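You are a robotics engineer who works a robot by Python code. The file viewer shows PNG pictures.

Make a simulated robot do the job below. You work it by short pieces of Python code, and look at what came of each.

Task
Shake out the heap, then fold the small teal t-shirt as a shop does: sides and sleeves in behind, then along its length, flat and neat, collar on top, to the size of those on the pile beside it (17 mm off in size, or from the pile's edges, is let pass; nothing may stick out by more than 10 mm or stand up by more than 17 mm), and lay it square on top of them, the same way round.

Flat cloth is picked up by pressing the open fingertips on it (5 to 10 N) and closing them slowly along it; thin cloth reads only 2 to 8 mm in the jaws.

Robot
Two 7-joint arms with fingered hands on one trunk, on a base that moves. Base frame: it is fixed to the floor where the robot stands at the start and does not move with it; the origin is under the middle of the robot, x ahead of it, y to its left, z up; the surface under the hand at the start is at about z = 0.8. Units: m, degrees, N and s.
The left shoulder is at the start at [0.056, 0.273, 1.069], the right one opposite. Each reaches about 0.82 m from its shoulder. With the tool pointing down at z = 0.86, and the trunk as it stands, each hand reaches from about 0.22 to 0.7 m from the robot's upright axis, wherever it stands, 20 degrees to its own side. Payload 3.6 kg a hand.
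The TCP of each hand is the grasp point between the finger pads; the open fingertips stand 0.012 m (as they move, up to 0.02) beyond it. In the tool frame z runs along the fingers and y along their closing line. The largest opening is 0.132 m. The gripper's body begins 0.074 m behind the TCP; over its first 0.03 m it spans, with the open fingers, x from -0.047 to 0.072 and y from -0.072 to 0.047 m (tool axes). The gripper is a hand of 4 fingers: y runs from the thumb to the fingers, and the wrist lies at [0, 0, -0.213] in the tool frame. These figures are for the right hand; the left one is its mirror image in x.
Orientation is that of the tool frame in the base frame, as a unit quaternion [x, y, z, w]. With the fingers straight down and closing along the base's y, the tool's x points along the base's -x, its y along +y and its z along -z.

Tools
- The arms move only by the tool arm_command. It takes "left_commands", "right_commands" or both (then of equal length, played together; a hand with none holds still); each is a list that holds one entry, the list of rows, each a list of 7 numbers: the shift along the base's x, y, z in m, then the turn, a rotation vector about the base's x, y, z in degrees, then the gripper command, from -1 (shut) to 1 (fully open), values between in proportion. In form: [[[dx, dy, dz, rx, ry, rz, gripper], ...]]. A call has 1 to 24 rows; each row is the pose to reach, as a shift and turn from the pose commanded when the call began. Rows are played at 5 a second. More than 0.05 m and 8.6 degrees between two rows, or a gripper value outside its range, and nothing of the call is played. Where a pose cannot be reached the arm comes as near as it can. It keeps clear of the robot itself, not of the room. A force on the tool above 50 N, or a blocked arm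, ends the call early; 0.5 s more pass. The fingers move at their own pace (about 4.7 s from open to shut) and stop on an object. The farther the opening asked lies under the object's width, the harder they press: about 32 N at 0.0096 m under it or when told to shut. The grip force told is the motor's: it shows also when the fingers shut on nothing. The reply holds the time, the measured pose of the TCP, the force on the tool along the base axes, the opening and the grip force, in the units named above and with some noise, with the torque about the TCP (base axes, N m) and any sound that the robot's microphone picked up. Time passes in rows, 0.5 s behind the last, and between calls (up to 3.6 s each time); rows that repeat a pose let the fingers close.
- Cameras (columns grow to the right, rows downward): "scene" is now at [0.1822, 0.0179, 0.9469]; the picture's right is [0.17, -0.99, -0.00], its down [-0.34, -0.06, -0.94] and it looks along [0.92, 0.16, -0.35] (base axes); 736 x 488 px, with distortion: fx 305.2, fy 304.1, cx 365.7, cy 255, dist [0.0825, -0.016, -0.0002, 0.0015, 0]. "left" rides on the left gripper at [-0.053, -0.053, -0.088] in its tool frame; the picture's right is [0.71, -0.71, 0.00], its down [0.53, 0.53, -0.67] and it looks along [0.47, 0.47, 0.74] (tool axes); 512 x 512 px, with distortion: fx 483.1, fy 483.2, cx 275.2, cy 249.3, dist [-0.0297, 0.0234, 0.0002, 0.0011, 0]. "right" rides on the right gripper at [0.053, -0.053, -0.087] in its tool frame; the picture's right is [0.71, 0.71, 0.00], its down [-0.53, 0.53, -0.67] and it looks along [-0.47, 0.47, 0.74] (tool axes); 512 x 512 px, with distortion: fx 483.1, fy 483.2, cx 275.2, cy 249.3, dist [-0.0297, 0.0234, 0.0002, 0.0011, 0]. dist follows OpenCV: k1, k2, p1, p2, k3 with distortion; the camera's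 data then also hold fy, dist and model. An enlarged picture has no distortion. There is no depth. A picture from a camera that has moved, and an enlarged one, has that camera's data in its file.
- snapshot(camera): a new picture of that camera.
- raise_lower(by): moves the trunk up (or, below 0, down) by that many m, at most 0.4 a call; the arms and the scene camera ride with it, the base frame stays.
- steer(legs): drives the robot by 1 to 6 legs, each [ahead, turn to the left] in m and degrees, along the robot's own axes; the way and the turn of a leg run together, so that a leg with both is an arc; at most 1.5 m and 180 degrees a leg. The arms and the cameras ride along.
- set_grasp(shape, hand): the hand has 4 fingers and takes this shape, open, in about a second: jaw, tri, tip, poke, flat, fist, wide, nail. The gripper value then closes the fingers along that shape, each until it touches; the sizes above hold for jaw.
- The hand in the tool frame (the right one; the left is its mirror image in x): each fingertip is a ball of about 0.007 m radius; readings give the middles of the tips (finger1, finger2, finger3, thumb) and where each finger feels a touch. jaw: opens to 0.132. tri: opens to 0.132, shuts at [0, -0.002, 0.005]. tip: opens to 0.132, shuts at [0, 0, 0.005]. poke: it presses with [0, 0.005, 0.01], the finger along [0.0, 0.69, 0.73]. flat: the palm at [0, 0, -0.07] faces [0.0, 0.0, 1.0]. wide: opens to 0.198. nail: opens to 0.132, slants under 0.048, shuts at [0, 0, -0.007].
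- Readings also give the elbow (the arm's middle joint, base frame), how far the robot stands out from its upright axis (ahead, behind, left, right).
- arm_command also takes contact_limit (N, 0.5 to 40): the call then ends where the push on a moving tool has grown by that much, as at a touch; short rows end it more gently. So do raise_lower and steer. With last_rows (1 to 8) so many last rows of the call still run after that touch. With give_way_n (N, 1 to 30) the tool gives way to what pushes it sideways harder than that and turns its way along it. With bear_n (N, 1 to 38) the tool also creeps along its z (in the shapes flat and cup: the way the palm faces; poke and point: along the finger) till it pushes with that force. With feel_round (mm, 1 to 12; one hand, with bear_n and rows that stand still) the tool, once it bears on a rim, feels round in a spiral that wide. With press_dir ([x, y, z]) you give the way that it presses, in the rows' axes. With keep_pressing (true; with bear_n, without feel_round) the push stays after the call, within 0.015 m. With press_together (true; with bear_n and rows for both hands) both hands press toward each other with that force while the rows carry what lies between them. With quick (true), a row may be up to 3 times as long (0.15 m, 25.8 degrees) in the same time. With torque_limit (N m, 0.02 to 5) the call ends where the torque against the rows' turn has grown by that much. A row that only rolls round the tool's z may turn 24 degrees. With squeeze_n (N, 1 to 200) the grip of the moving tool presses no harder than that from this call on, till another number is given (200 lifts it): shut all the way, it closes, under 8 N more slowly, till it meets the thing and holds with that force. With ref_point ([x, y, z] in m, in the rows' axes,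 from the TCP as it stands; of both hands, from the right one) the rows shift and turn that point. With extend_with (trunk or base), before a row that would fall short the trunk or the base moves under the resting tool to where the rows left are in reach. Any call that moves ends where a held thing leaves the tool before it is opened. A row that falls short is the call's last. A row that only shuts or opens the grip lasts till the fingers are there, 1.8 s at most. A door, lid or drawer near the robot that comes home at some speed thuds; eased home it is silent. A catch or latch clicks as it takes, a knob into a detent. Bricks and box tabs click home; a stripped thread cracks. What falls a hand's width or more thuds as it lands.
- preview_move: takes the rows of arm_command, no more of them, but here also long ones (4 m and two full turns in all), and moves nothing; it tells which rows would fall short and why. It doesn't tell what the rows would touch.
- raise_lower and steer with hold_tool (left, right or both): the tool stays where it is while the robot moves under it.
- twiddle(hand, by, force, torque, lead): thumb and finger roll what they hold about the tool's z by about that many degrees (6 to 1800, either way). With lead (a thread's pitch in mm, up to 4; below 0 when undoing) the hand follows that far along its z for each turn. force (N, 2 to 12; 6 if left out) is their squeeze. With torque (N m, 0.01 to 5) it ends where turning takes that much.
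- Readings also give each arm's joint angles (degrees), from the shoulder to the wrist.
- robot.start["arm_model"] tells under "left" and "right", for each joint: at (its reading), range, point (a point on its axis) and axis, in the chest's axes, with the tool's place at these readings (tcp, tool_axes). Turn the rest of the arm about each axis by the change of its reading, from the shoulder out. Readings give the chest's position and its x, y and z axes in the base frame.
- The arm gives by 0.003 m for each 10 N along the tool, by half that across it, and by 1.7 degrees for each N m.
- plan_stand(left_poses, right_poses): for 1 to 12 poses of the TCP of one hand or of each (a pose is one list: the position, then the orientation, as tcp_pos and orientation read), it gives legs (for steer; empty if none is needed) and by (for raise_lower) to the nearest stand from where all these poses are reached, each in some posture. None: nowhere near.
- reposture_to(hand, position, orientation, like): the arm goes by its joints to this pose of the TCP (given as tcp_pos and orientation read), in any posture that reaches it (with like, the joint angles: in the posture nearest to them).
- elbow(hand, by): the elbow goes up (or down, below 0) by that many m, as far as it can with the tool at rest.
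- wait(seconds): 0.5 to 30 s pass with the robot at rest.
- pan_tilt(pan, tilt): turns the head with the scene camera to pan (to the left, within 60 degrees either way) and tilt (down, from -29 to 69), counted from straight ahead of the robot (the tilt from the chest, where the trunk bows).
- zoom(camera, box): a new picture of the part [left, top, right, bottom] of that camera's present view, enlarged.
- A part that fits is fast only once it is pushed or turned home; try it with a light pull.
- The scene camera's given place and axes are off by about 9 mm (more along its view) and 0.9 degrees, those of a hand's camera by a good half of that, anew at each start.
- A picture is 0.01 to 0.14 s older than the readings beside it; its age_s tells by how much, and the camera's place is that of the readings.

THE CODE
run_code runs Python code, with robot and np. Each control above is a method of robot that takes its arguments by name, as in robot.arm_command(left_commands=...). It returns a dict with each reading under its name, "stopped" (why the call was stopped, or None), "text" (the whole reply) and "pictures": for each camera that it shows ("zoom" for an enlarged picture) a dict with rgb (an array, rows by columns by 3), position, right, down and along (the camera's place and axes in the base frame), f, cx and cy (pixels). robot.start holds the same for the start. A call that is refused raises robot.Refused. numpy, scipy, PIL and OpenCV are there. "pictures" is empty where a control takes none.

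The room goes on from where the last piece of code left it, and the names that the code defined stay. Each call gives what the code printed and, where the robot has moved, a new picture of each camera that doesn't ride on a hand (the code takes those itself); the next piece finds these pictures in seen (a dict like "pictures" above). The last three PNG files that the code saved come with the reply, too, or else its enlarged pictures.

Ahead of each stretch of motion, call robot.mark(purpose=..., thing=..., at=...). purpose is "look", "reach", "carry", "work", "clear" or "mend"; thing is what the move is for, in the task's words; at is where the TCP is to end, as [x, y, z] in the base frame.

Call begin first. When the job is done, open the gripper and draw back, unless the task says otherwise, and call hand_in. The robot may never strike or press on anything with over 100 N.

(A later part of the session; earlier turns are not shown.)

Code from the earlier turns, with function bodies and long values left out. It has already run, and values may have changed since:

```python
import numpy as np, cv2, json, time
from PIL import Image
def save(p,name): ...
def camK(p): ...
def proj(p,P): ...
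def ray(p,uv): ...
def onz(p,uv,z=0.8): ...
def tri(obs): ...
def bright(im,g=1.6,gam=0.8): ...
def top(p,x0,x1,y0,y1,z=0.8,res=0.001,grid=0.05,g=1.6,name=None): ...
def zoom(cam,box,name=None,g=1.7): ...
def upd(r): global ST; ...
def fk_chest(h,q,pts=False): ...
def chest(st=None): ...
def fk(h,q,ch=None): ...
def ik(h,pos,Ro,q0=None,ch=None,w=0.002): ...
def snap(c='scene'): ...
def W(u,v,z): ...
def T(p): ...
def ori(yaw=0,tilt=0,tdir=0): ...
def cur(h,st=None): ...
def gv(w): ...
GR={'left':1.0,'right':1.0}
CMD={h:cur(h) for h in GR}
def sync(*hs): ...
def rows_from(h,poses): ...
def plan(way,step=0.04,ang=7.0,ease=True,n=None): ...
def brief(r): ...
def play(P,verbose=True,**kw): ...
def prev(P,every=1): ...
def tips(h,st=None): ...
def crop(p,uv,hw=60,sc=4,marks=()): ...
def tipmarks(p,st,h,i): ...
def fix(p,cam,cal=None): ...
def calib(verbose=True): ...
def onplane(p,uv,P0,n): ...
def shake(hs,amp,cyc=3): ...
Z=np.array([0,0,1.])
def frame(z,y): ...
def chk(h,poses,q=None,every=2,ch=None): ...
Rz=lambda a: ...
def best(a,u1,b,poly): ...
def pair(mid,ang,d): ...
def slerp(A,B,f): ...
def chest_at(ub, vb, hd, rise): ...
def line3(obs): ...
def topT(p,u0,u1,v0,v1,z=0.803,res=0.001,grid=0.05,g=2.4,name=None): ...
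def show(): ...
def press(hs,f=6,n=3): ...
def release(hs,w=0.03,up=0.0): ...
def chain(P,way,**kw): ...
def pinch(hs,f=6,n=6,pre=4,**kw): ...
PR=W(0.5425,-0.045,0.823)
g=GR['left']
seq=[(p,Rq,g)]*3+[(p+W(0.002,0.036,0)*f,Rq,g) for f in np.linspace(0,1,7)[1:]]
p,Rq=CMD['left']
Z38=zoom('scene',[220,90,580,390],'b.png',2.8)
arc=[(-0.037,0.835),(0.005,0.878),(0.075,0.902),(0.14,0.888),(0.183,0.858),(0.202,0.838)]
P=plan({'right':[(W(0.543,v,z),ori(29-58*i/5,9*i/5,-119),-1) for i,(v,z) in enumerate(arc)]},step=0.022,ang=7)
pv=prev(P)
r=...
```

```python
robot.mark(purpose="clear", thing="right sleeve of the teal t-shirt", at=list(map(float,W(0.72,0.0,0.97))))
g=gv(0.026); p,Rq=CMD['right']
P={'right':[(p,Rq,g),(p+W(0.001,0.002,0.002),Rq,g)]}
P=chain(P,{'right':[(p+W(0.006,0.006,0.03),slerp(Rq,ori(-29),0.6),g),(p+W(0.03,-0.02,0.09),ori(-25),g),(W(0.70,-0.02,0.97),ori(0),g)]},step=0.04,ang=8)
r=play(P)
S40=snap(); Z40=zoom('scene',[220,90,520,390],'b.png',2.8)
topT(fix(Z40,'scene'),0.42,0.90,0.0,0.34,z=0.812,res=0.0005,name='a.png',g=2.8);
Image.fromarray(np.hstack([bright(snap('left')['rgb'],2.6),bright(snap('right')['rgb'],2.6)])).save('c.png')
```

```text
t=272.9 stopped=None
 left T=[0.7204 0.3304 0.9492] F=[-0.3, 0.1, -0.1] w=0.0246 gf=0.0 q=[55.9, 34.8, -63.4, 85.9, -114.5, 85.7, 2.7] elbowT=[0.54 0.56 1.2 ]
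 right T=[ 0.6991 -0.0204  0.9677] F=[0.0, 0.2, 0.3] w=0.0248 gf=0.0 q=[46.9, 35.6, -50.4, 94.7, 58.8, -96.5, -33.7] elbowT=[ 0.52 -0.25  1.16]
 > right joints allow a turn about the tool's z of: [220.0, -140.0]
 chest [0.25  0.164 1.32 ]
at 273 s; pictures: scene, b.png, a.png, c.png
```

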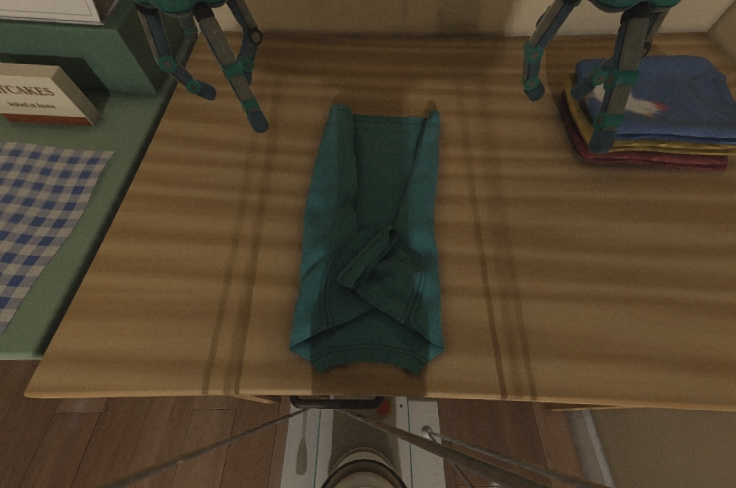

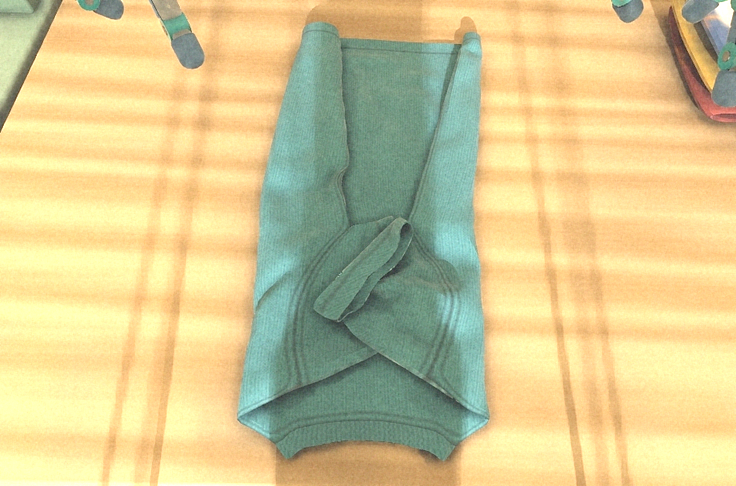

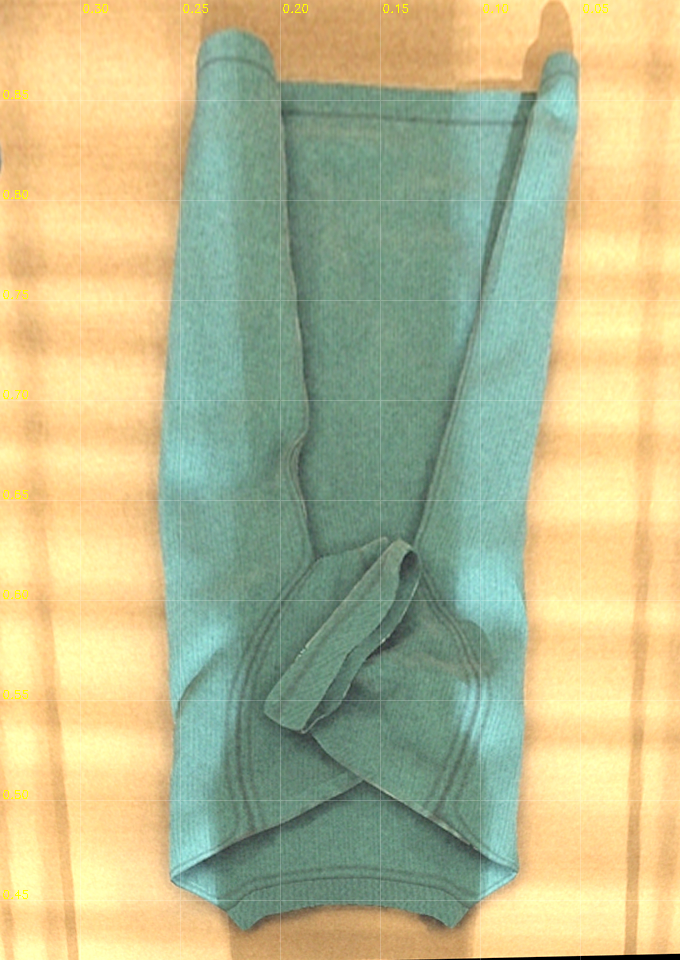

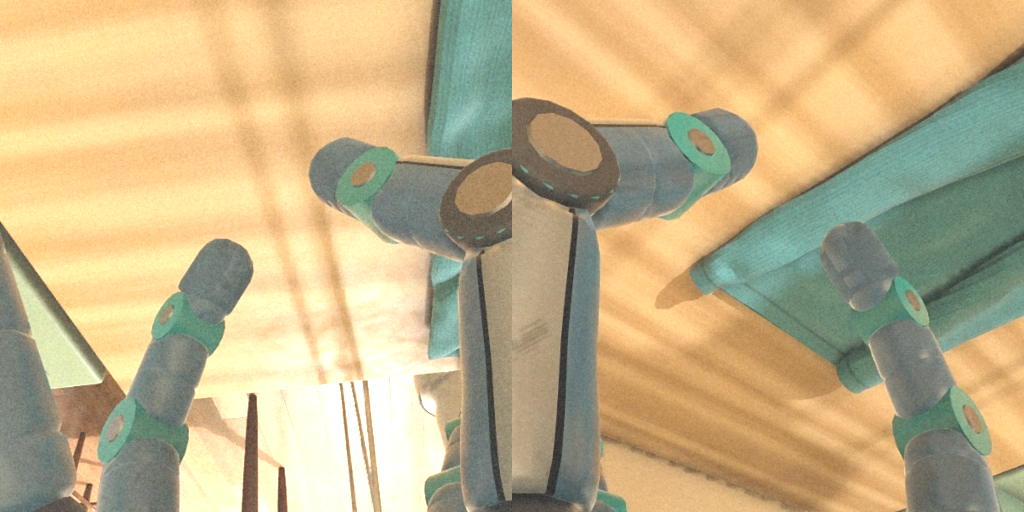

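```python
robot.mark(purpose="work", thing="right cuff of the teal t-shirt: brush it flat", at=list(map(float,W(0.606,0.208,0.831))))
g=gv(0.035); Rq=ori(53)
P=plan({'right':[(W(0.56,0.115,0.87),ori(48),g),(W(0.553,0.137,0.833),Rq,g)]},step=0.035,ang=8)
P=chain(P,{'right':[(W(0.606,0.208,0.830),Rq,g)]},step=0.012)
P=chain(P,{'right':[(W(0.62,0.21,0.86),Rq,g),(W(0.70,0.06,0.96),ori(70),gv(0.026))]},step=0.035)
pv=prev(P); assert 'every row is in reach' in pv['text']
r=play(P)
S41=snap(); Z41=zoom('scene',[220,90,520,390],'b.png',2.8)
topT(fix(Z41,'scene'),0.42,0.90,0.0,0.34,z=0.812,res=0.0005,name='a.png',g=2.8);
```

```text
every row is in reach
right fingertips at the last pose, as now bent (base frame): [[0.665, 0.055, 0.968], [0.667, 0.153, 0.952], [0.707, 0.243, 0.966], [0.706, 0.144, 0.953]]
t=279.1 stopped=None
 left T=[0.7204 0.3305 0.9492] F=[-0.2, 0.2, -0.1] w=0.0246 gf=0.2 q=[55.9, 34.8, -63.4, 85.9, -114.5, 85.7, 2.7] elbowT=[0.54 0.56 1.2 ]
 right T=[0.6997 0.0596 0.9574] F=[-0.1, 0.1, 0.1] w=0.0271 gf=0.2 q=[58.2, 28.2, -65.1, 87.3, 63.8, -88.6, -93.9] elbowT=[ 0.56 -0.19  1.19]
 > right joints allow a turn about the tool's z of: [300.0, -80.0]
 chest [0.25  0.164 1.32 ]
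at 279 s; pictures: scene, b.png, a.png
```

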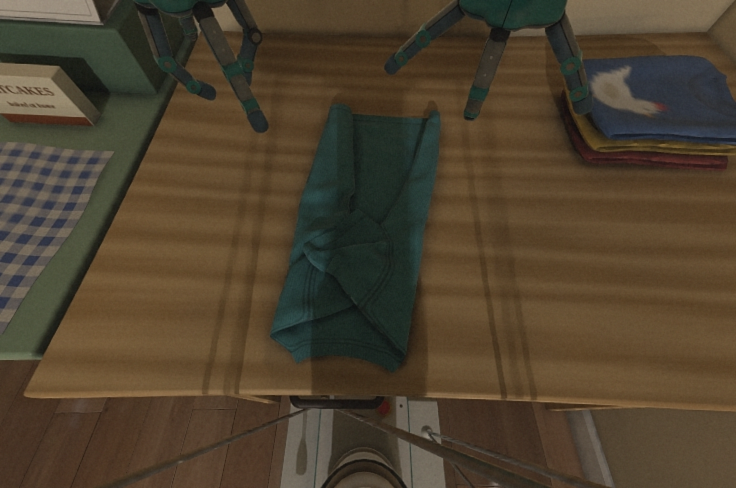

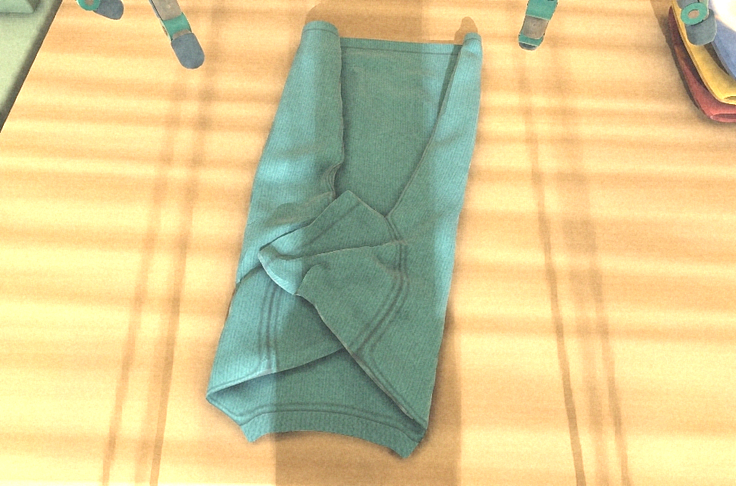

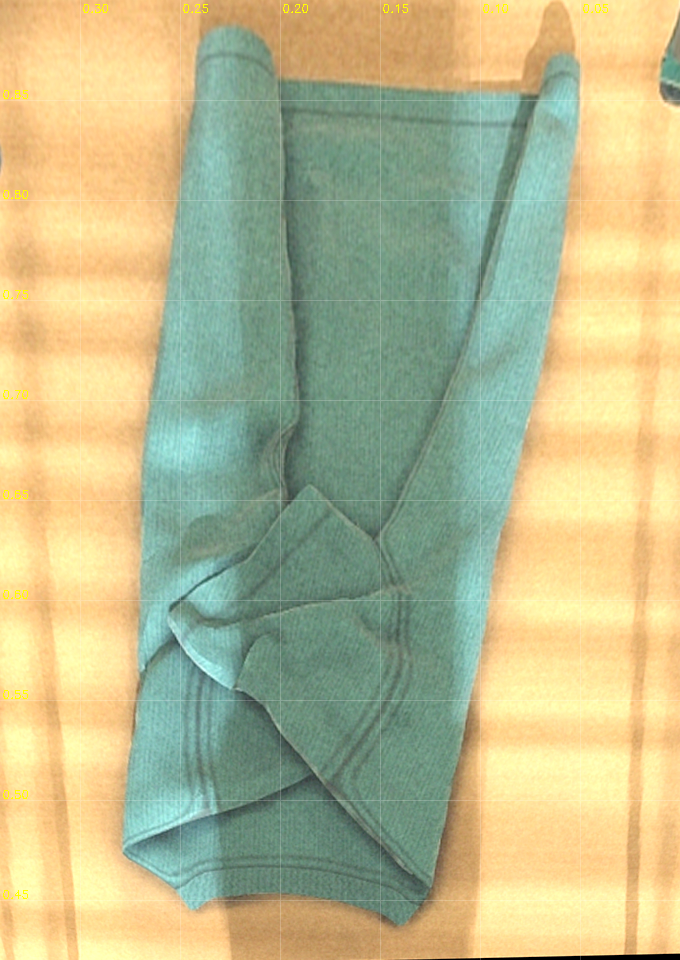

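```python
robot.mark(purpose="mend", thing="right shoulder fold of the teal t-shirt", at=list(map(float,W(0.492,0.157,0.825))))
P=plan({'right':[(W(0.50,0.15,0.885),ori(43,6,-47),gv(0.024))]},step=0.035,ang=8)
pv=prev(P); chk('right',P['right'],every=10)
if 'every row is in reach' in pv['text']:
    r=play(P)
    R42=snap('right'); Image.fromarray(cv2.resize(bright(R42['rgb'],2.6),None,fx=1.6,fy=1.6,interpolation=cv2.INTER_CUBIC)).save('a.png')
im=bright(Z41['rgb'],2.8); Image.fromarray(cv2.resize(im[180:486,180:500],None,fx=2.5,fy=2.5,interpolation=cv2.INTER_CUBIC)).save('b.png')
```

```text
every row is in reach
right fingertips at the last pose, as now bent (base frame): [[0.414, 0.139, 0.893], [0.462, 0.224, 0.876], [0.537, 0.287, 0.892], [0.491, 0.2, 0.88]]
[0.69 0.07 0.95] [ 57.  28. -66.  90.  62. -89. -89.] 0.0 0.0 [ 0.56 -0.19  1.19]
[0.5  0.15 0.88] [  39.   10.  -77.  104.   36. -102.  -41.] 0.0 0.0 [ 0.48 -0.12  1.08]
t=281.3 stopped=None
 left T=[0.7203 0.3304 0.9493] F=[-0.2, 0.2, -0.1] w=0.0246 gf=0.1 q=[55.9, 34.8, -63.4, 85.9, -114.5, 85.7, 2.7] elbowT=[0.54 0.56 1.2 ]
 right T=[0.4986 0.1497 0.8829] F=[0.0, 0.2, 0.3] w=0.0241 gf=0.0 q=[42.3, 10.9, -79.6, 103.9, 38.7, -99.7, -37.4] elbowT=[ 0.49 -0.12  1.09]
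 > right joints allow a turn about the tool's z of: [150.0, -170.0]
 chest [0.25  0.164 1.32 ]
at 281 s; pictures: scene, a.png, b.png
```

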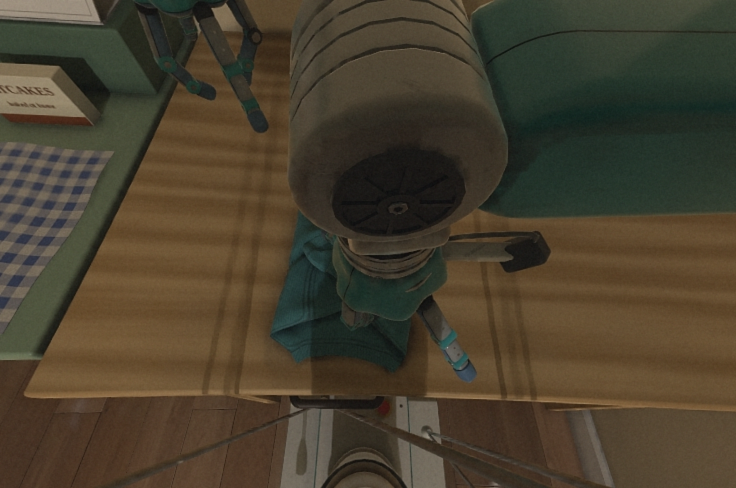

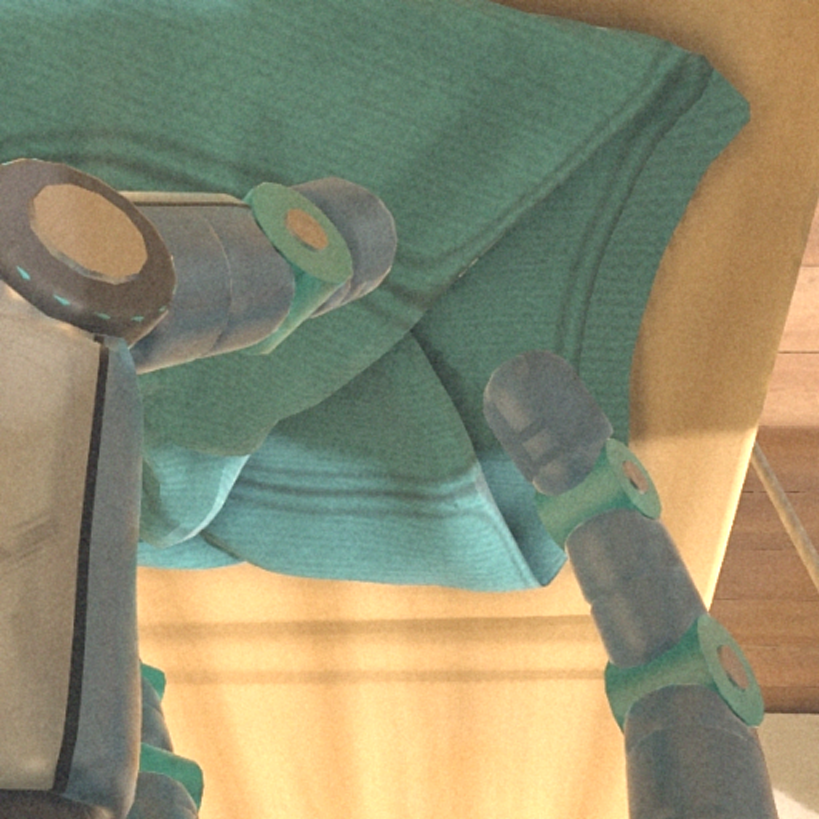

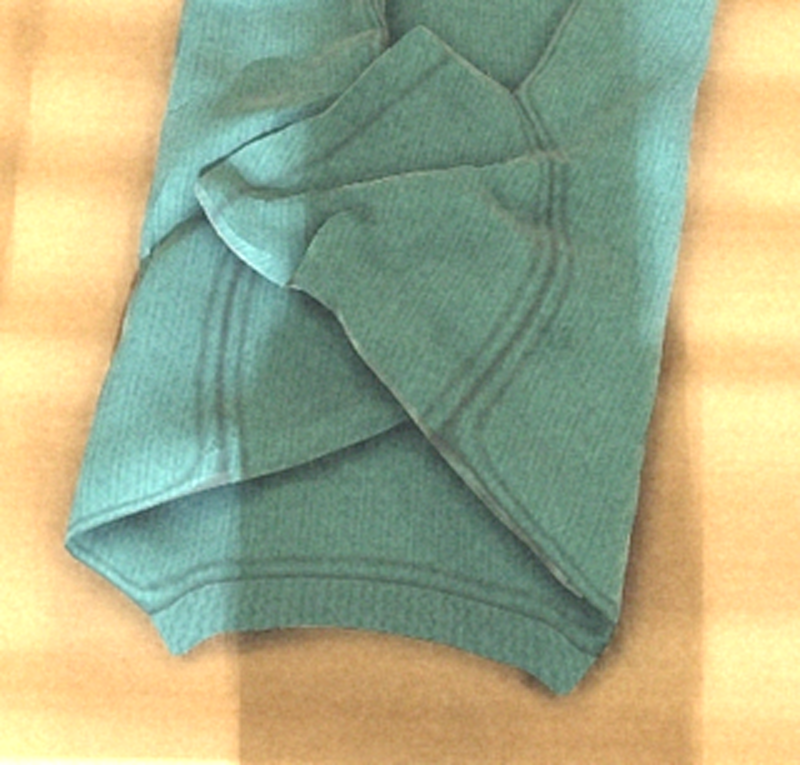

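```python
a=fix(Z41,'scene'); b=fix(R42,'right')
cz=lambda x,y:(180+(x+.5)/2.5-.5,180+(y+.5)/2.5-.5); cr=lambda x,y:((x+.5)/1.6-.5,(y+.5)/1.6-.5)
for n,u1,u2 in[('shoulder pt',(430,437),(425,313)),('fold end',(617,622),(700,55)),('collar tip',(565,693),(750,110)),('kink',(295,287),(250,455)),('L shoulder',(222,482),(480,478)),('L fold end',(66,545),(545,586))]:
    X,e=tri([(a,cz(*u1)),(b,cr(*u2))]); print(n,T(X).round(4),np.round(e,4))
print(T(tips('right')))
```

```text
shoulder pt [0.5057 0.1777 0.8231] [0.0016 0.0016]
fold end [0.4554 0.1261 0.8205] [0.0006 0.0006]
collar tip [0.4396 0.1396 0.8062] [0.0013 0.0013]
kink [0.5519 0.2194 0.8236] [0.0018 0.0018]
L shoulder [0.4942 0.2372 0.8118] [0.0012 0.0012]
L fold end [0.4743 0.2779 0.8153] [0.0013 0.0013]
[[0.4301952  0.08650923 0.88891405]
 [0.48692804 0.16302845 0.87548556]
 [0.56758768 0.21469003 0.88854397]
 [0.51218507 0.13567989 0.88004176]]
at 281 s; pictures: none, as the robot has not moved
```

```python
PC=W(0.503,0.163,0.828); Rq=ori(43,10,-47); g=gv(0.024)
P=plan({'right':[(PC+W(-0.004,0.004,0.02),Rq,g),(PC,Rq,g)]},step=0.02)
pv=prev(P); assert 'every row is in reach' in pv['text']
P['right']+=[(PC,Rq,-1.0)]*2
r=play(P,squeeze_n=12); print(r['right_fingertips'])
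Image.fromarray(bright(snap('right')['rgb'],2.6)).save('c.png')
P=plan({'right':[(PC+W(-0.006,-0.012,0.014),ori(49,8,-41),-1),(PC+W(-0.017,-0.038,0.006),ori(60,8,-30),-1)]},step=0.01)
pv=prev(P); r=play(P)
Image.fromarray(bright(snap('right')['rgb'],2.6)).save('b.png')
topT(fix(snap(),'scene'),0.42,0.70,0.0,0.34,z=0.812,res=0.0005,name='a.png',g=2.8);
```

```text
every row is in reach
right fingertips at the last pose, as now bent (base frame): [[0.417, 0.155, 0.832], [0.465, 0.236, 0.818], [0.537, 0.299, 0.832], [0.493, 0.213, 0.824]]
t=284.8 stopped=None
 left T=[0.7202 0.3304 0.9493] F=[0.0, 0.4, -0.3] w=0.0246 gf=0.1 q=[55.9, 34.8, -63.4, 85.9, -114.5, 85.7, 2.7] elbowT=[0.54 0.56 1.2 ]
 right T=[0.5016 0.1627 0.8257] F=[0.1, 0.2, 0.6] w=0.0000 gf=12.2 q=[40.6, 5.7, -85.1, 90.7, 33.4, -93.0, -38.5] elbowT=[ 0.48 -0.1   1.08]
 > right joints allow a turn about the tool's z of: [140.0, -160.0]
 chest [0.25  0.164 1.32 ]
[[0.0845, 0.0002, -0.0009], [0.0009, 0.003, 0.0094], [-0.0854, -0.0003, -0.0017], [-0.0004, -0.0029, 0.0059]]
every row is in reach
right fingertips at the last pose, as now bent (base frame): [[0.435, 0.112, 0.83], [0.464, 0.186, 0.822], [0.497, 0.259, 0.83], [0.469, 0.184, 0.826]]
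t=287.0 stopped=None
 left T=[0.7202 0.3304 0.9493] F=[0.0, 0.4, -0.3] w=0.0246 gf=0.1 q=[55.9, 34.8, -63.4, 85.9, -114.5, 85.7, 2.7] elbowT=[0.54 0.56 1.2 ]
 right T=[0.4852 0.1249 0.8314] F=[0.1, 0.3, 0.1] w=0.0000 gf=11.9 q=[42.4, 14.6, -90.0, 102.7, 34.4, -89.7, -49.0] elbowT=[ 0.49 -0.14  1.1 ]
 > right joints allow a turn about the tool's z of: [190.0, -160.0]
 chest [0.25  0.164 1.32 ]
at 289 s; pictures: scene, c.png, b.png, a.png
```

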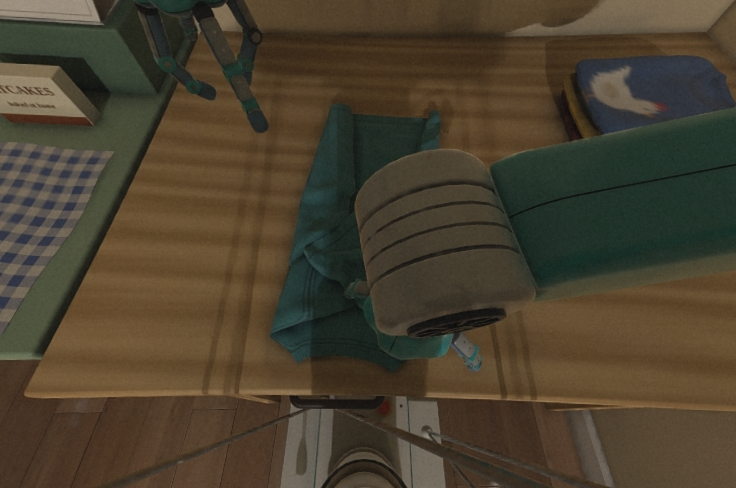

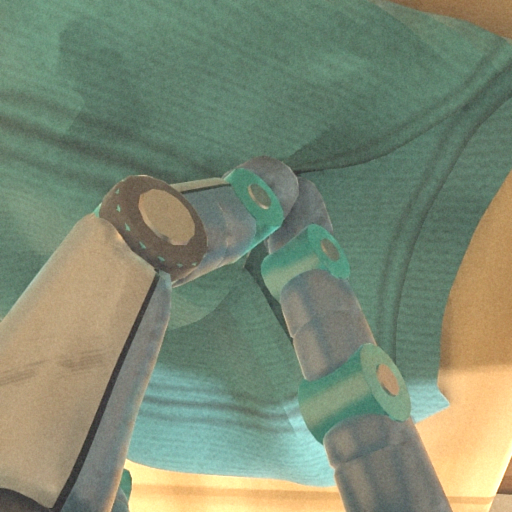

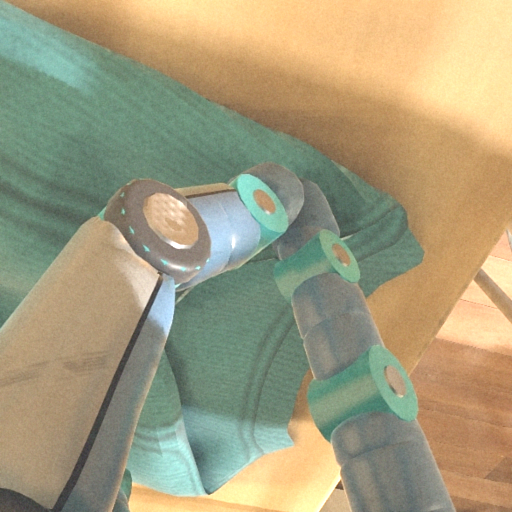

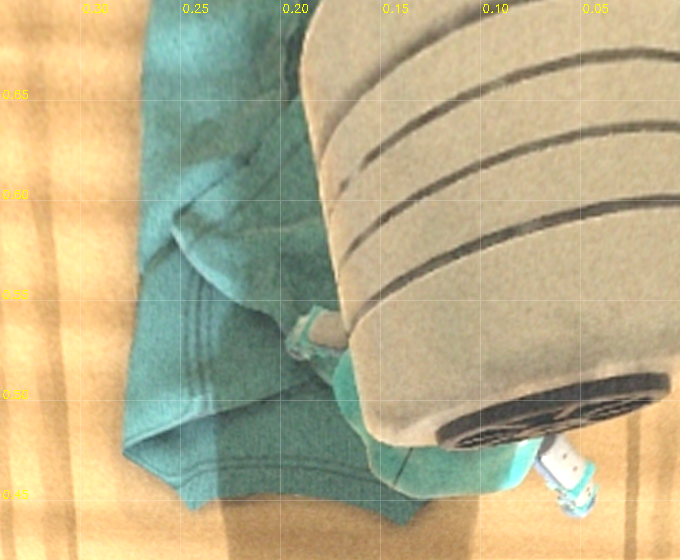

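```python
robot.mark(purpose="mend", thing="right sleeve of the teal t-shirt: lay it again", at=list(map(float,W(0.585,0.245,0.83))))
g=gv(0.026); pR=CMD['right'][0]; pL=CMD['left'][0]
P=plan({'right':[(pR+W(0.01,-0.01,0.05),ori(60),g),(W(0.62,0.0,0.95),ori(65),g),(W(0.70,-0.03,0.96),ori(70),g)],
        'left':[(pL,CMD['left'][1],g),(W(0.66,0.30,0.93),ori(20),g),(W(0.59,0.255,0.895),ori(0),g)]},step=0.035,ang=8)
pv=prev(P); assert 'every row is in reach' in pv['text']
r=play(P)
L43=snap('left'); Image.fromarray(cv2.resize(bright(L43['rgb'],2.6),None,fx=1.6,fy=1.6,interpolation=cv2.INTER_CUBIC)).save('a.png')
Z43=zoom('scene',[260,190,450,380],'b.png',3.0)
topT(fix(Z43,'scene'),0.42,0.70,0.0,0.34,z=0.815,res=0.0005,name='c.png',g=2.8);
```

```text
every row is in reach
left fingertips at the last pose, as now bent (base frame): [[0.642, 0.341, 0.899], [0.55, 0.348, 0.889], [0.459, 0.317, 0.902], [0.554, 0.31, 0.889]]
right fingertips at the last pose, as now bent (base frame): [[0.681, -0.014, 0.954], [0.693, 0.061, 0.949], [0.714, 0.133, 0.953], [0.699, 0.059, 0.953]]
t=292.1 stopped=None
 left T=[0.5897 0.2555 0.894 ] F=[-0.4, 0.3, -0.4] w=0.0246 gf=0.1 q=[50.9, 28.5, -76.8, 102.3, -124.8, 83.9, -7.6] elbowT=[0.53 0.53 1.16]
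 right T=[ 0.6998 -0.0308  0.9574] F=[0.0, 0.1, 0.2] w=0.0248 gf=0.0 q=[57.2, 43.2, -68.4, 94.6, 69.6, -82.3, -98.5] elbowT=[ 0.54 -0.27  1.22]
 > left joints allow a turn about the tool's z of: [180.0, -210.0]
 > right joints allow a turn about the tool's z of: [300.0, -70.0]
 chest [0.251 0.164 1.321]
at 292 s; pictures: scene, a.png, b.png, c.png
```

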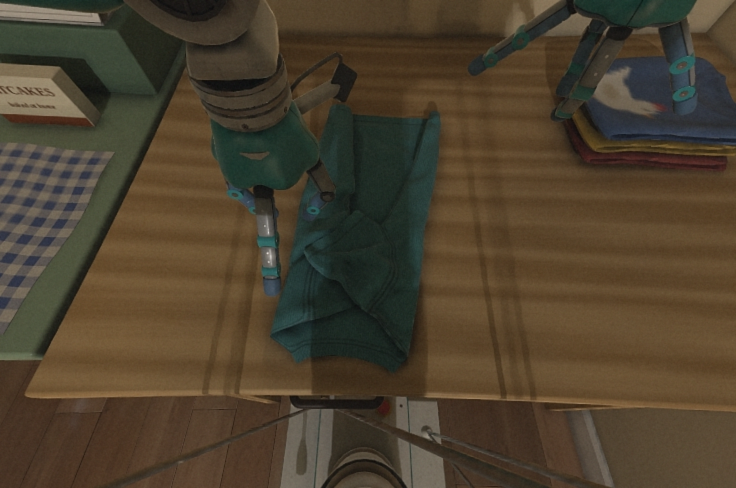

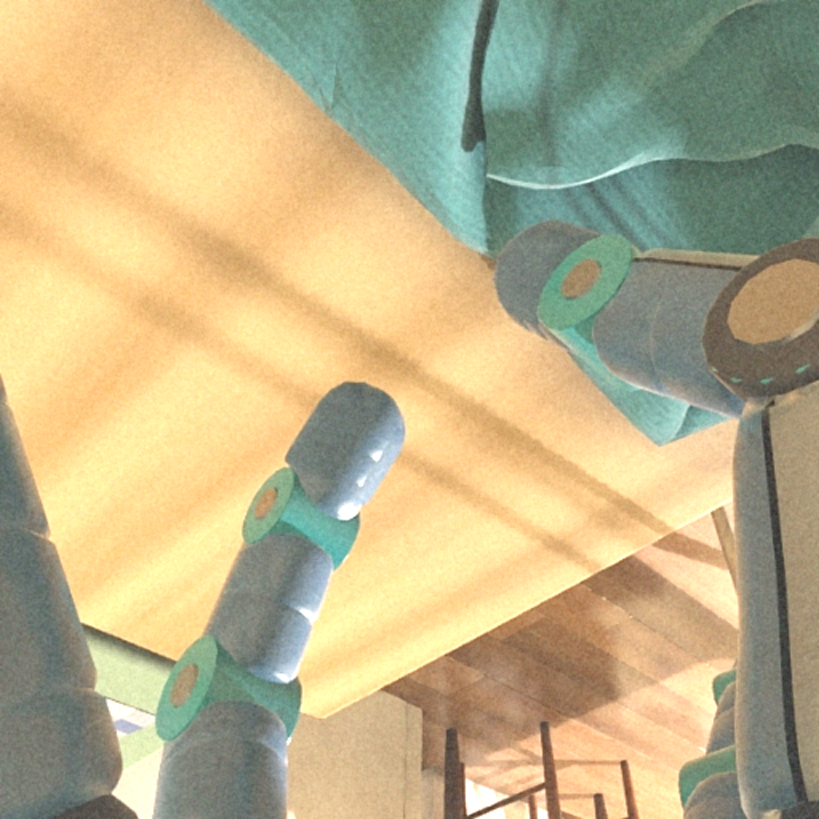

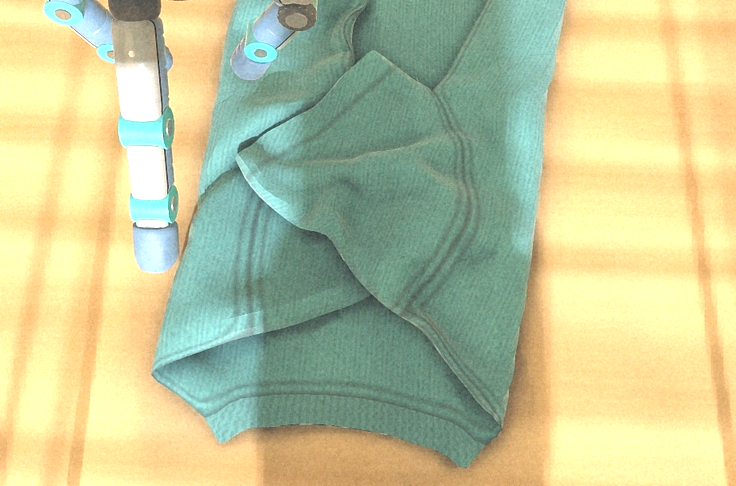

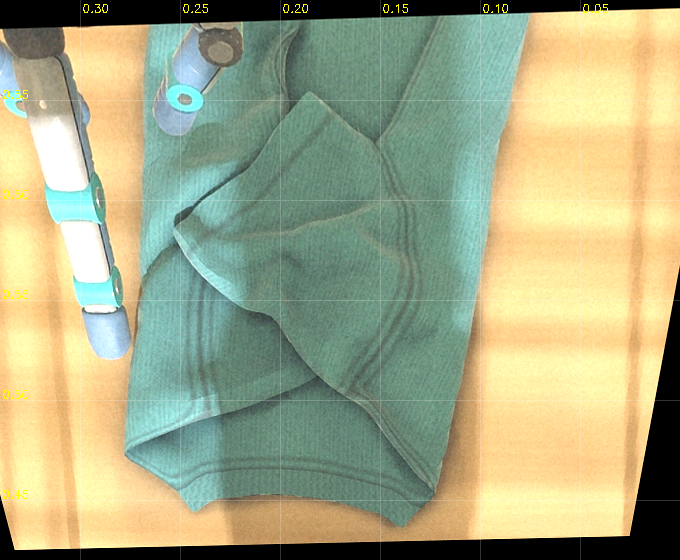

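```python
a=fix(Z43,'scene'); b=fix(L43,'left')
for n,u1,u2 in[('corner',(238,156),(487,176)),('band at top edge',(253,181),(555,188)),('kink',(325,233),(800,145)),('low lip',(243,142),(470,150)),('ridge',(380,152),(690,40)),('crease L',(197,200),(493,262)),('Lfold end',(152,373),(660,444))]:
    X,e=tri([(a,u1),(b,cr(*u2))]); print(n,T(X).round(4),np.round(e,4))
```

```text
corner [0.5811 0.2502 0.8215] [0.0006 0.0006]
band at top edge [0.5678 0.2417 0.8203] [0.0004 0.0004]
kink [0.5398 0.201  0.8231] [0.0032 0.0032]
low lip [0.5885 0.2483 0.8229] [0.0006 0.0006]
ridge [0.5791 0.1908 0.8325] [0.0117 0.0117]
crease L [0.5598 0.2686 0.813 ] [0.0016 0.0016]
Lfold end [0.4738 0.2771 0.8114] [0.0015 0.0015]
at 292 s; pictures: none, as the robot has not moved
```

```python
PC=W(0.500,0.170,0.826); w0=0.034; Rq=ori(-8)
robot.mark(purpose="mend", thing="right shoulder fold of the teal t-shirt: spread it out", at=list(map(float,PC)))
P=plan({'left':[(PC+Z*0.03,Rq,gv(w0)),(PC,Rq,gv(w0))]},step=0.025)
pv=prev(P); assert 'every row is in reach' in pv['text']
r=play(P,verbose=False)
p,Rq=CMD['left']; d=Rq[:,1]; dw=0.034
seq=[(p,Rq,gv(w0))]*4+[(p-d*dw/2*f,Rq,gv(w0+dw*f)) for f in np.linspace(0,1,9)[1:]]
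r=play({'left':seq},bear_n=4); print(r['left_fingertips'])
p,Rq=CMD['left']
P=plan({'left':[(p+Z*0.04,Rq,GR['left']),(W(0.70,0.35,0.96),ori(45),gv(0.026))]},step=0.04,ang=8); r=play(P)
S44=snap(); Z44=zoom('scene',[220,90,520,390],'b.png',2.8)
topT(fix(Z44,'scene'),0.42,0.90,0.0,0.34,z=0.812,res=0.0005,name='a.png',g=2.8);
```

```text
every row is in reach
left fingertips at the last pose, as now bent (base frame): [[0.565, 0.232, 0.83], [0.474, 0.252, 0.82], [0.38, 0.234, 0.833], [0.474, 0.214, 0.82]]
t=297.1 stopped=None
 left T=[0.4976 0.1527 0.8138] F=[-0.8, -0.2, 1.7] w=0.0615 gf=11.1 q=[45.5, 7.8, -88.5, 88.4, -135.4, 79.4, -3.6] elbowT=[0.5  0.43 1.1 ]
 right T=[ 0.6991 -0.0304  0.9574] F=[0.0, -0.2, 0.2] w=0.0248 gf=0.1 q=[57.1, 43.2, -68.4, 94.7, 69.4, -82.3, -98.3] elbowT=[ 0.54 -0.27  1.22]
 > left joints allow a turn about the tool's z of: [190.0, -200.0]
 chest [0.25  0.164 1.321]
[[-0.0912, 0.0001, -0.0045], [0.0004, 0.0337, 0.0034], [0.0917, 0.0001, -0.0063], [-0.0003, -0.0369, 0.0039]]
t=298.4 stopped=stopped in row 3 (left hand): the held thing left the tool; the commanded pose is now the measured one
 left T=[0.5232 0.1785 0.8659] F=[-0.4, 0.4, 0.0] w=0.0273 gf=0.1 q=[48.7, 14.6, -82.9, 98.5, -131.4, 85.4, 1.7] elbowT=[0.52 0.47 1.12]
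 right T=[ 0.6994 -0.03    0.9574] F=[0.0, 0.0, 0.1] w=0.0248 gf=0.0 q=[57.1, 43.2, -68.4, 94.7, 69.4, -82.3, -98.3] elbowT=[ 0.54 -0.27  1.22]
 > left joints allow a turn about the tool's z of: [200.0, -200.0]
 > stopped in row 3 (left hand): the held thing left the tool; the commanded pose is now the measured one
 chest [0.251 0.165 1.321]
at 298 s; pictures: scene, b.png, a.png
```

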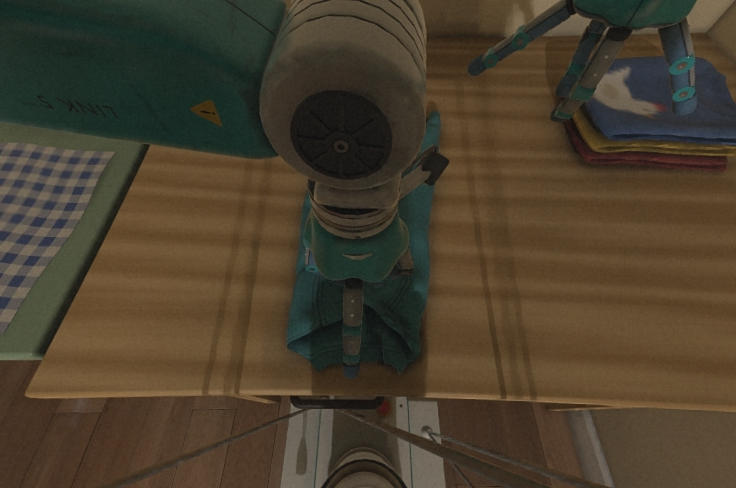

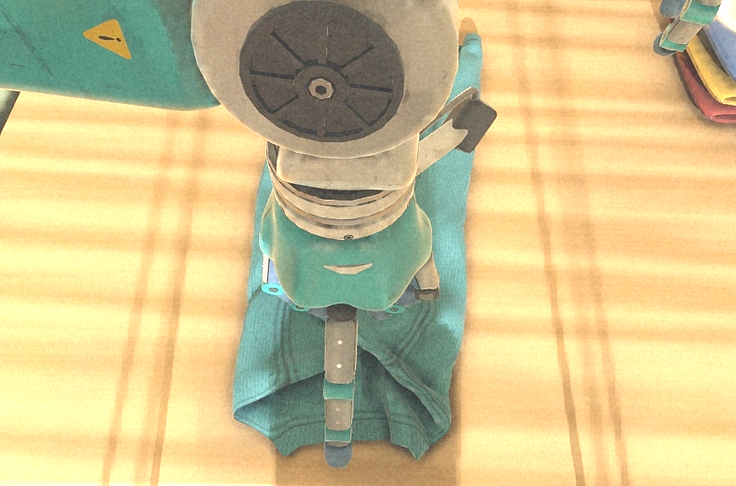

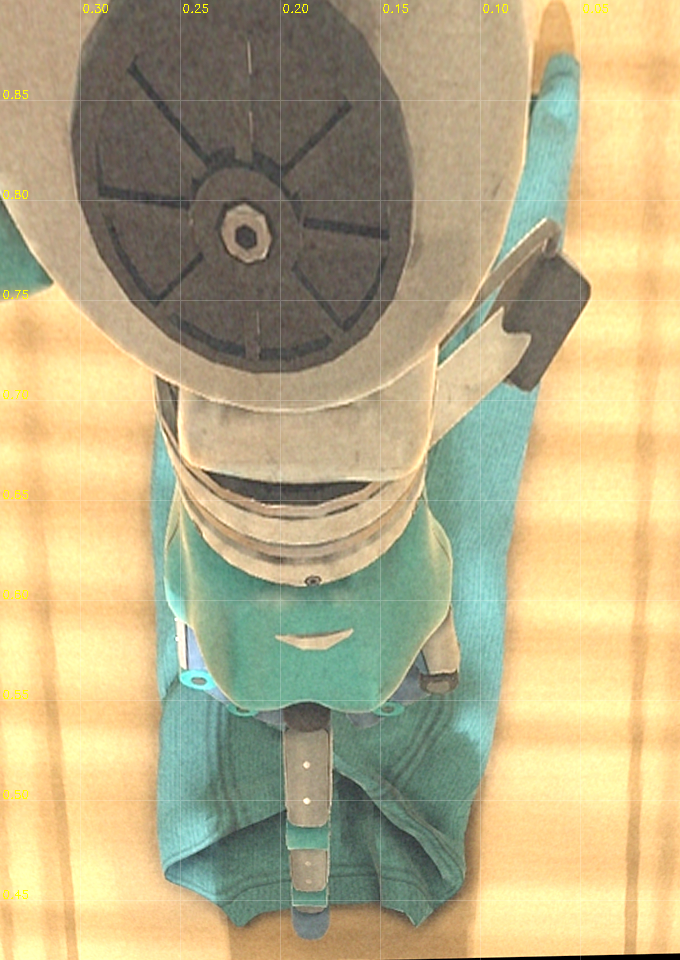

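```python
sync(); GR['left']=gv(0.027)
robot.mark(purpose="clear", thing="teal t-shirt", at=list(map(float,W(0.68,0.36,0.96))))
Image.fromarray(bright(snap('left')['rgb'],2.6)).save('c.png')
P=plan({'left':[(W(0.68,0.36,0.96),ori(30),gv(0.027))]},step=0.04,ang=8); r=play(P)
S44=snap(); Z44=zoom('scene',[240,190,480,390],'b.png',3.0)
Z44b=zoom('scene',[220,90,520,390])
topT(fix(Z44b,'scene'),0.42,0.90,0.0,0.34,z=0.812,res=0.0005,name='a.png',g=2.8);
```

```text
t=301.1 stopped=None
 left T=[0.6788 0.3595 0.9594] F=[-0.4, 0.1, 0.0] w=0.0265 gf=0.1 q=[52.5, 43.2, -63.5, 99.8, -114.2, 86.4, 2.4] elbowT=[0.52 0.6  1.2 ]
 right T=[ 0.6992 -0.0303  0.9574] F=[-0.2, -0.1, 0.3] w=0.0248 gf=0.0 q=[57.1, 43.2, -68.4, 94.7, 69.4, -82.3, -98.3] elbowT=[ 0.54 -0.27  1.22]
 > left joints allow a turn about the tool's z of: [180.0, -190.0]
 chest [0.25  0.164 1.321]
at 301 s; pictures: scene, c.png, b.png, a.png
```

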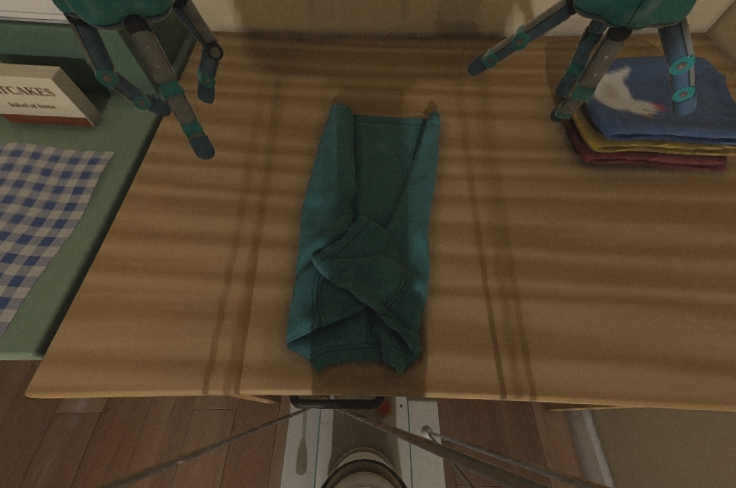

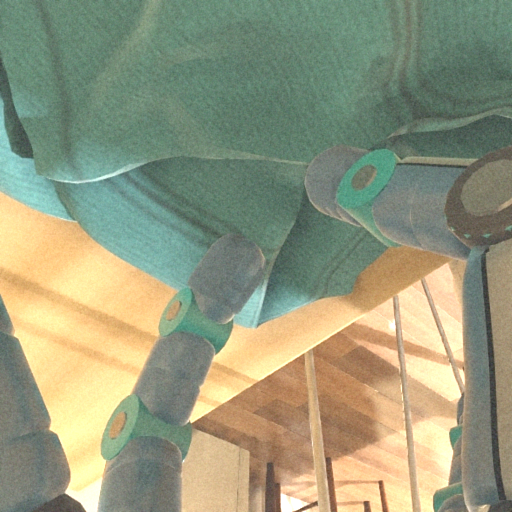

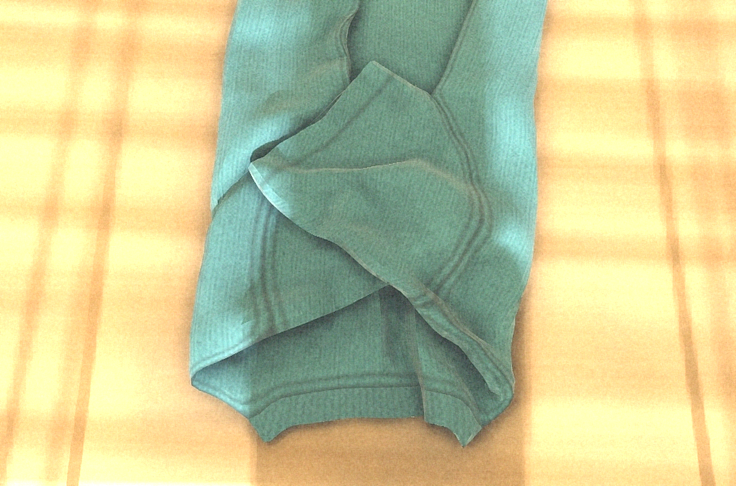

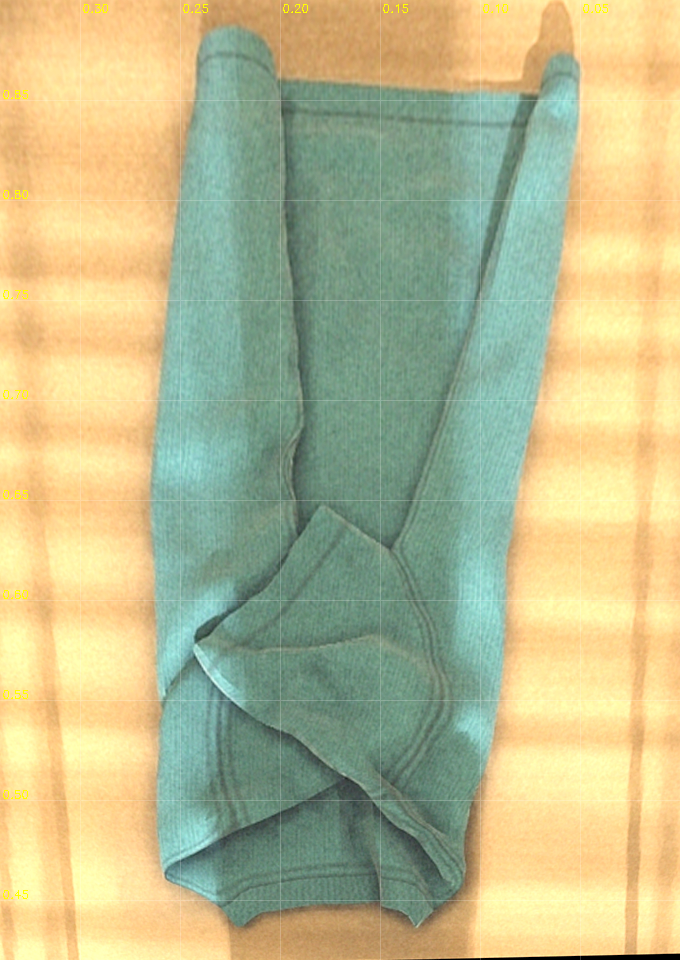

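```python
g=gv(0.013); RLs=ori(0,15,-90); RRs=ori(0,15,90)
PL=W(0.492,0.238,0.828); PR=W(0.487,0.137,0.832)
robot.mark(purpose="mend", thing="shoulders of the teal t-shirt: stroke the pleat out", at=list(map(float,W(0.485,0.10,0.82))))
P=plan({'left':[(PL+W(0.01,0.015,0.04),RLs,g),(PL,RLs,g)],'right':[(PR+W(0.01,-0.015,0.04),RRs,g),(PR,RRs,g)]},step=0.035,ang=8)
pv=prev(P); chk('right',P['right'],every=20); chk('left',P['left'],every=20)
```

```text
every row is in reach
left fingertips at the last pose, as now bent (base frame): [[0.552, 0.314, 0.837], [0.454, 0.317, 0.818], [0.361, 0.289, 0.837], [0.459, 0.279, 0.829]]
right fingertips at the last pose, as now bent (base frame): [[0.371, 0.183, 0.842], [0.463, 0.218, 0.831], [0.561, 0.208, 0.841], [0.468, 0.18, 0.822]]
[ 0.69 -0.02  0.95] [ 56.  42. -68.  96.  69. -82. -94.] 0.0 0.0 [ 0.54 -0.26  1.21]
[0.49 0.14 0.83] [ 17.  18. -63. 106.  28. -82. -20.] 0.0 0.0 [ 0.38 -0.19  1.03]
[0.67 0.35 0.96] [  52.   43.  -64.  101. -115.   86.    2.] 0.0 0.0 [0.52 0.6  1.2 ]
[0.49 0.24 0.83] [  34.   32.  -82.  110. -142.   67.   -4.] 0.0 0.0 [0.46 0.57 1.1 ]
at 301 s; pictures: scene
```

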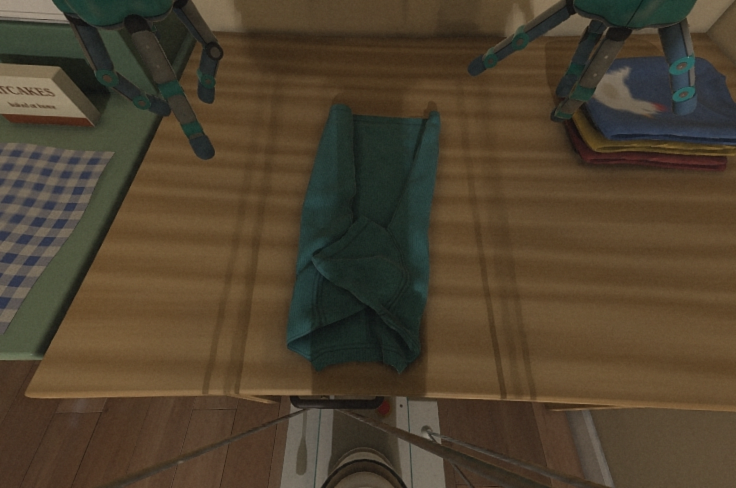

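```python
r=play(P)
p,Rq=CMD['left']; r=play({'left':[(p,Rq,g)]*4},bear_n=5,verbose=False)
p,Rq=CMD['right']
seq=[(p,Rq,g)]*5+[(p+W(-0.002,-0.034,0)*f,Rq,g) for f in np.linspace(0,1,8)[1:]]
r=play({'right':seq},bear_n=3)
sync(); pL=CMD['left'][0]; pR=CMD['right'][0]
P=plan({'left':[(pL+Z*0.04,RLs,g),(W(0.70,0.33,0.95),ori(45),g)],'right':[(pR+Z*0.04,RRs,g),(W(0.70,0.0,0.95),ori(45),g)]},step=0.04,ang=8); r=play(P)
S45=snap(); Z45=zoom('scene',[240,190,480,390],'b.png',3.0)
Z45b=zoom('scene',[220,90,520,390])
topT(fix(Z45b,'scene'),0.42,0.90,0.0,0.34,z=0.812,res=0.0005,name='a.png',g=2.8);
```

```text
t=304.6 stopped=None
 left T=[0.4912 0.2379 0.8288] F=[-0.2, 0.1, -0.2] w=0.0139 gf=0.0 q=[33.7, 32.5, -81.2, 110.7, -141.7, 66.9, -4.3] elbowT=[0.45 0.57 1.1 ]
 right T=[0.487  0.136  0.8329] F=[-0.1, 0.2, 0.1] w=0.0122 gf=0.0 q=[25.9, 22.5, -72.4, 107.0, 33.0, -76.6, -9.6] elbowT=[ 0.42 -0.2   1.06]
 > left joints allow a turn about the tool's z of: [250.0, -220.0]
 > right joints allow a turn about the tool's z of: [150.0, -260.0]
 chest [0.25  0.164 1.321]
t=308.8 stopped=None
 left T=[0.4917 0.2361 0.8222] F=[-0.2, -0.2, -0.3] w=0.0139 gf=0.0 q=[33.4, 31.8, -81.4, 109.2, -142.0, 66.1, -4.8] elbowT=[0.45 0.57 1.1 ]
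 right T=[0.4856 0.1055 0.8217] F=[-0.1, 0.3, 0.6] w=0.0124 gf=0.1 q=[24.1, 27.6, -72.4, 108.7, 33.3, -73.4, -11.6] elbowT=[ 0.41 -0.23  1.06]
 > right joints allow a turn about the tool's z of: [170.0, -270.0]
 chest [0.25  0.164 1.321]
t=311.3 stopped=None
 left T=[0.7007 0.3295 0.9499] F=[0.1, 0.0, -0.1] w=0.0139 gf=0.1 q=[52.0, 34.9, -59.9, 91.0, -118.0, 89.3, 14.8] elbowT=[0.53 0.56 1.18]
 right T=[ 7.003e-01 -9.000e-04  9.493e-01] F=[-0.1, 0.2, 0.3] w=0.0113 gf=0.1 q=[56.7, 37.7, -67.3, 91.6, 66.9, -84.0, -72.6] elbowT=[ 0.55 -0.24  1.21]
 > left joints allow a turn about the tool's z of: [190.0, -190.0]
 > right joints allow a turn about the tool's z of: [270.0, -100.0]
 chest [0.25  0.164 1.321]
at 311 s; pictures: scene, b.png, a.png
```

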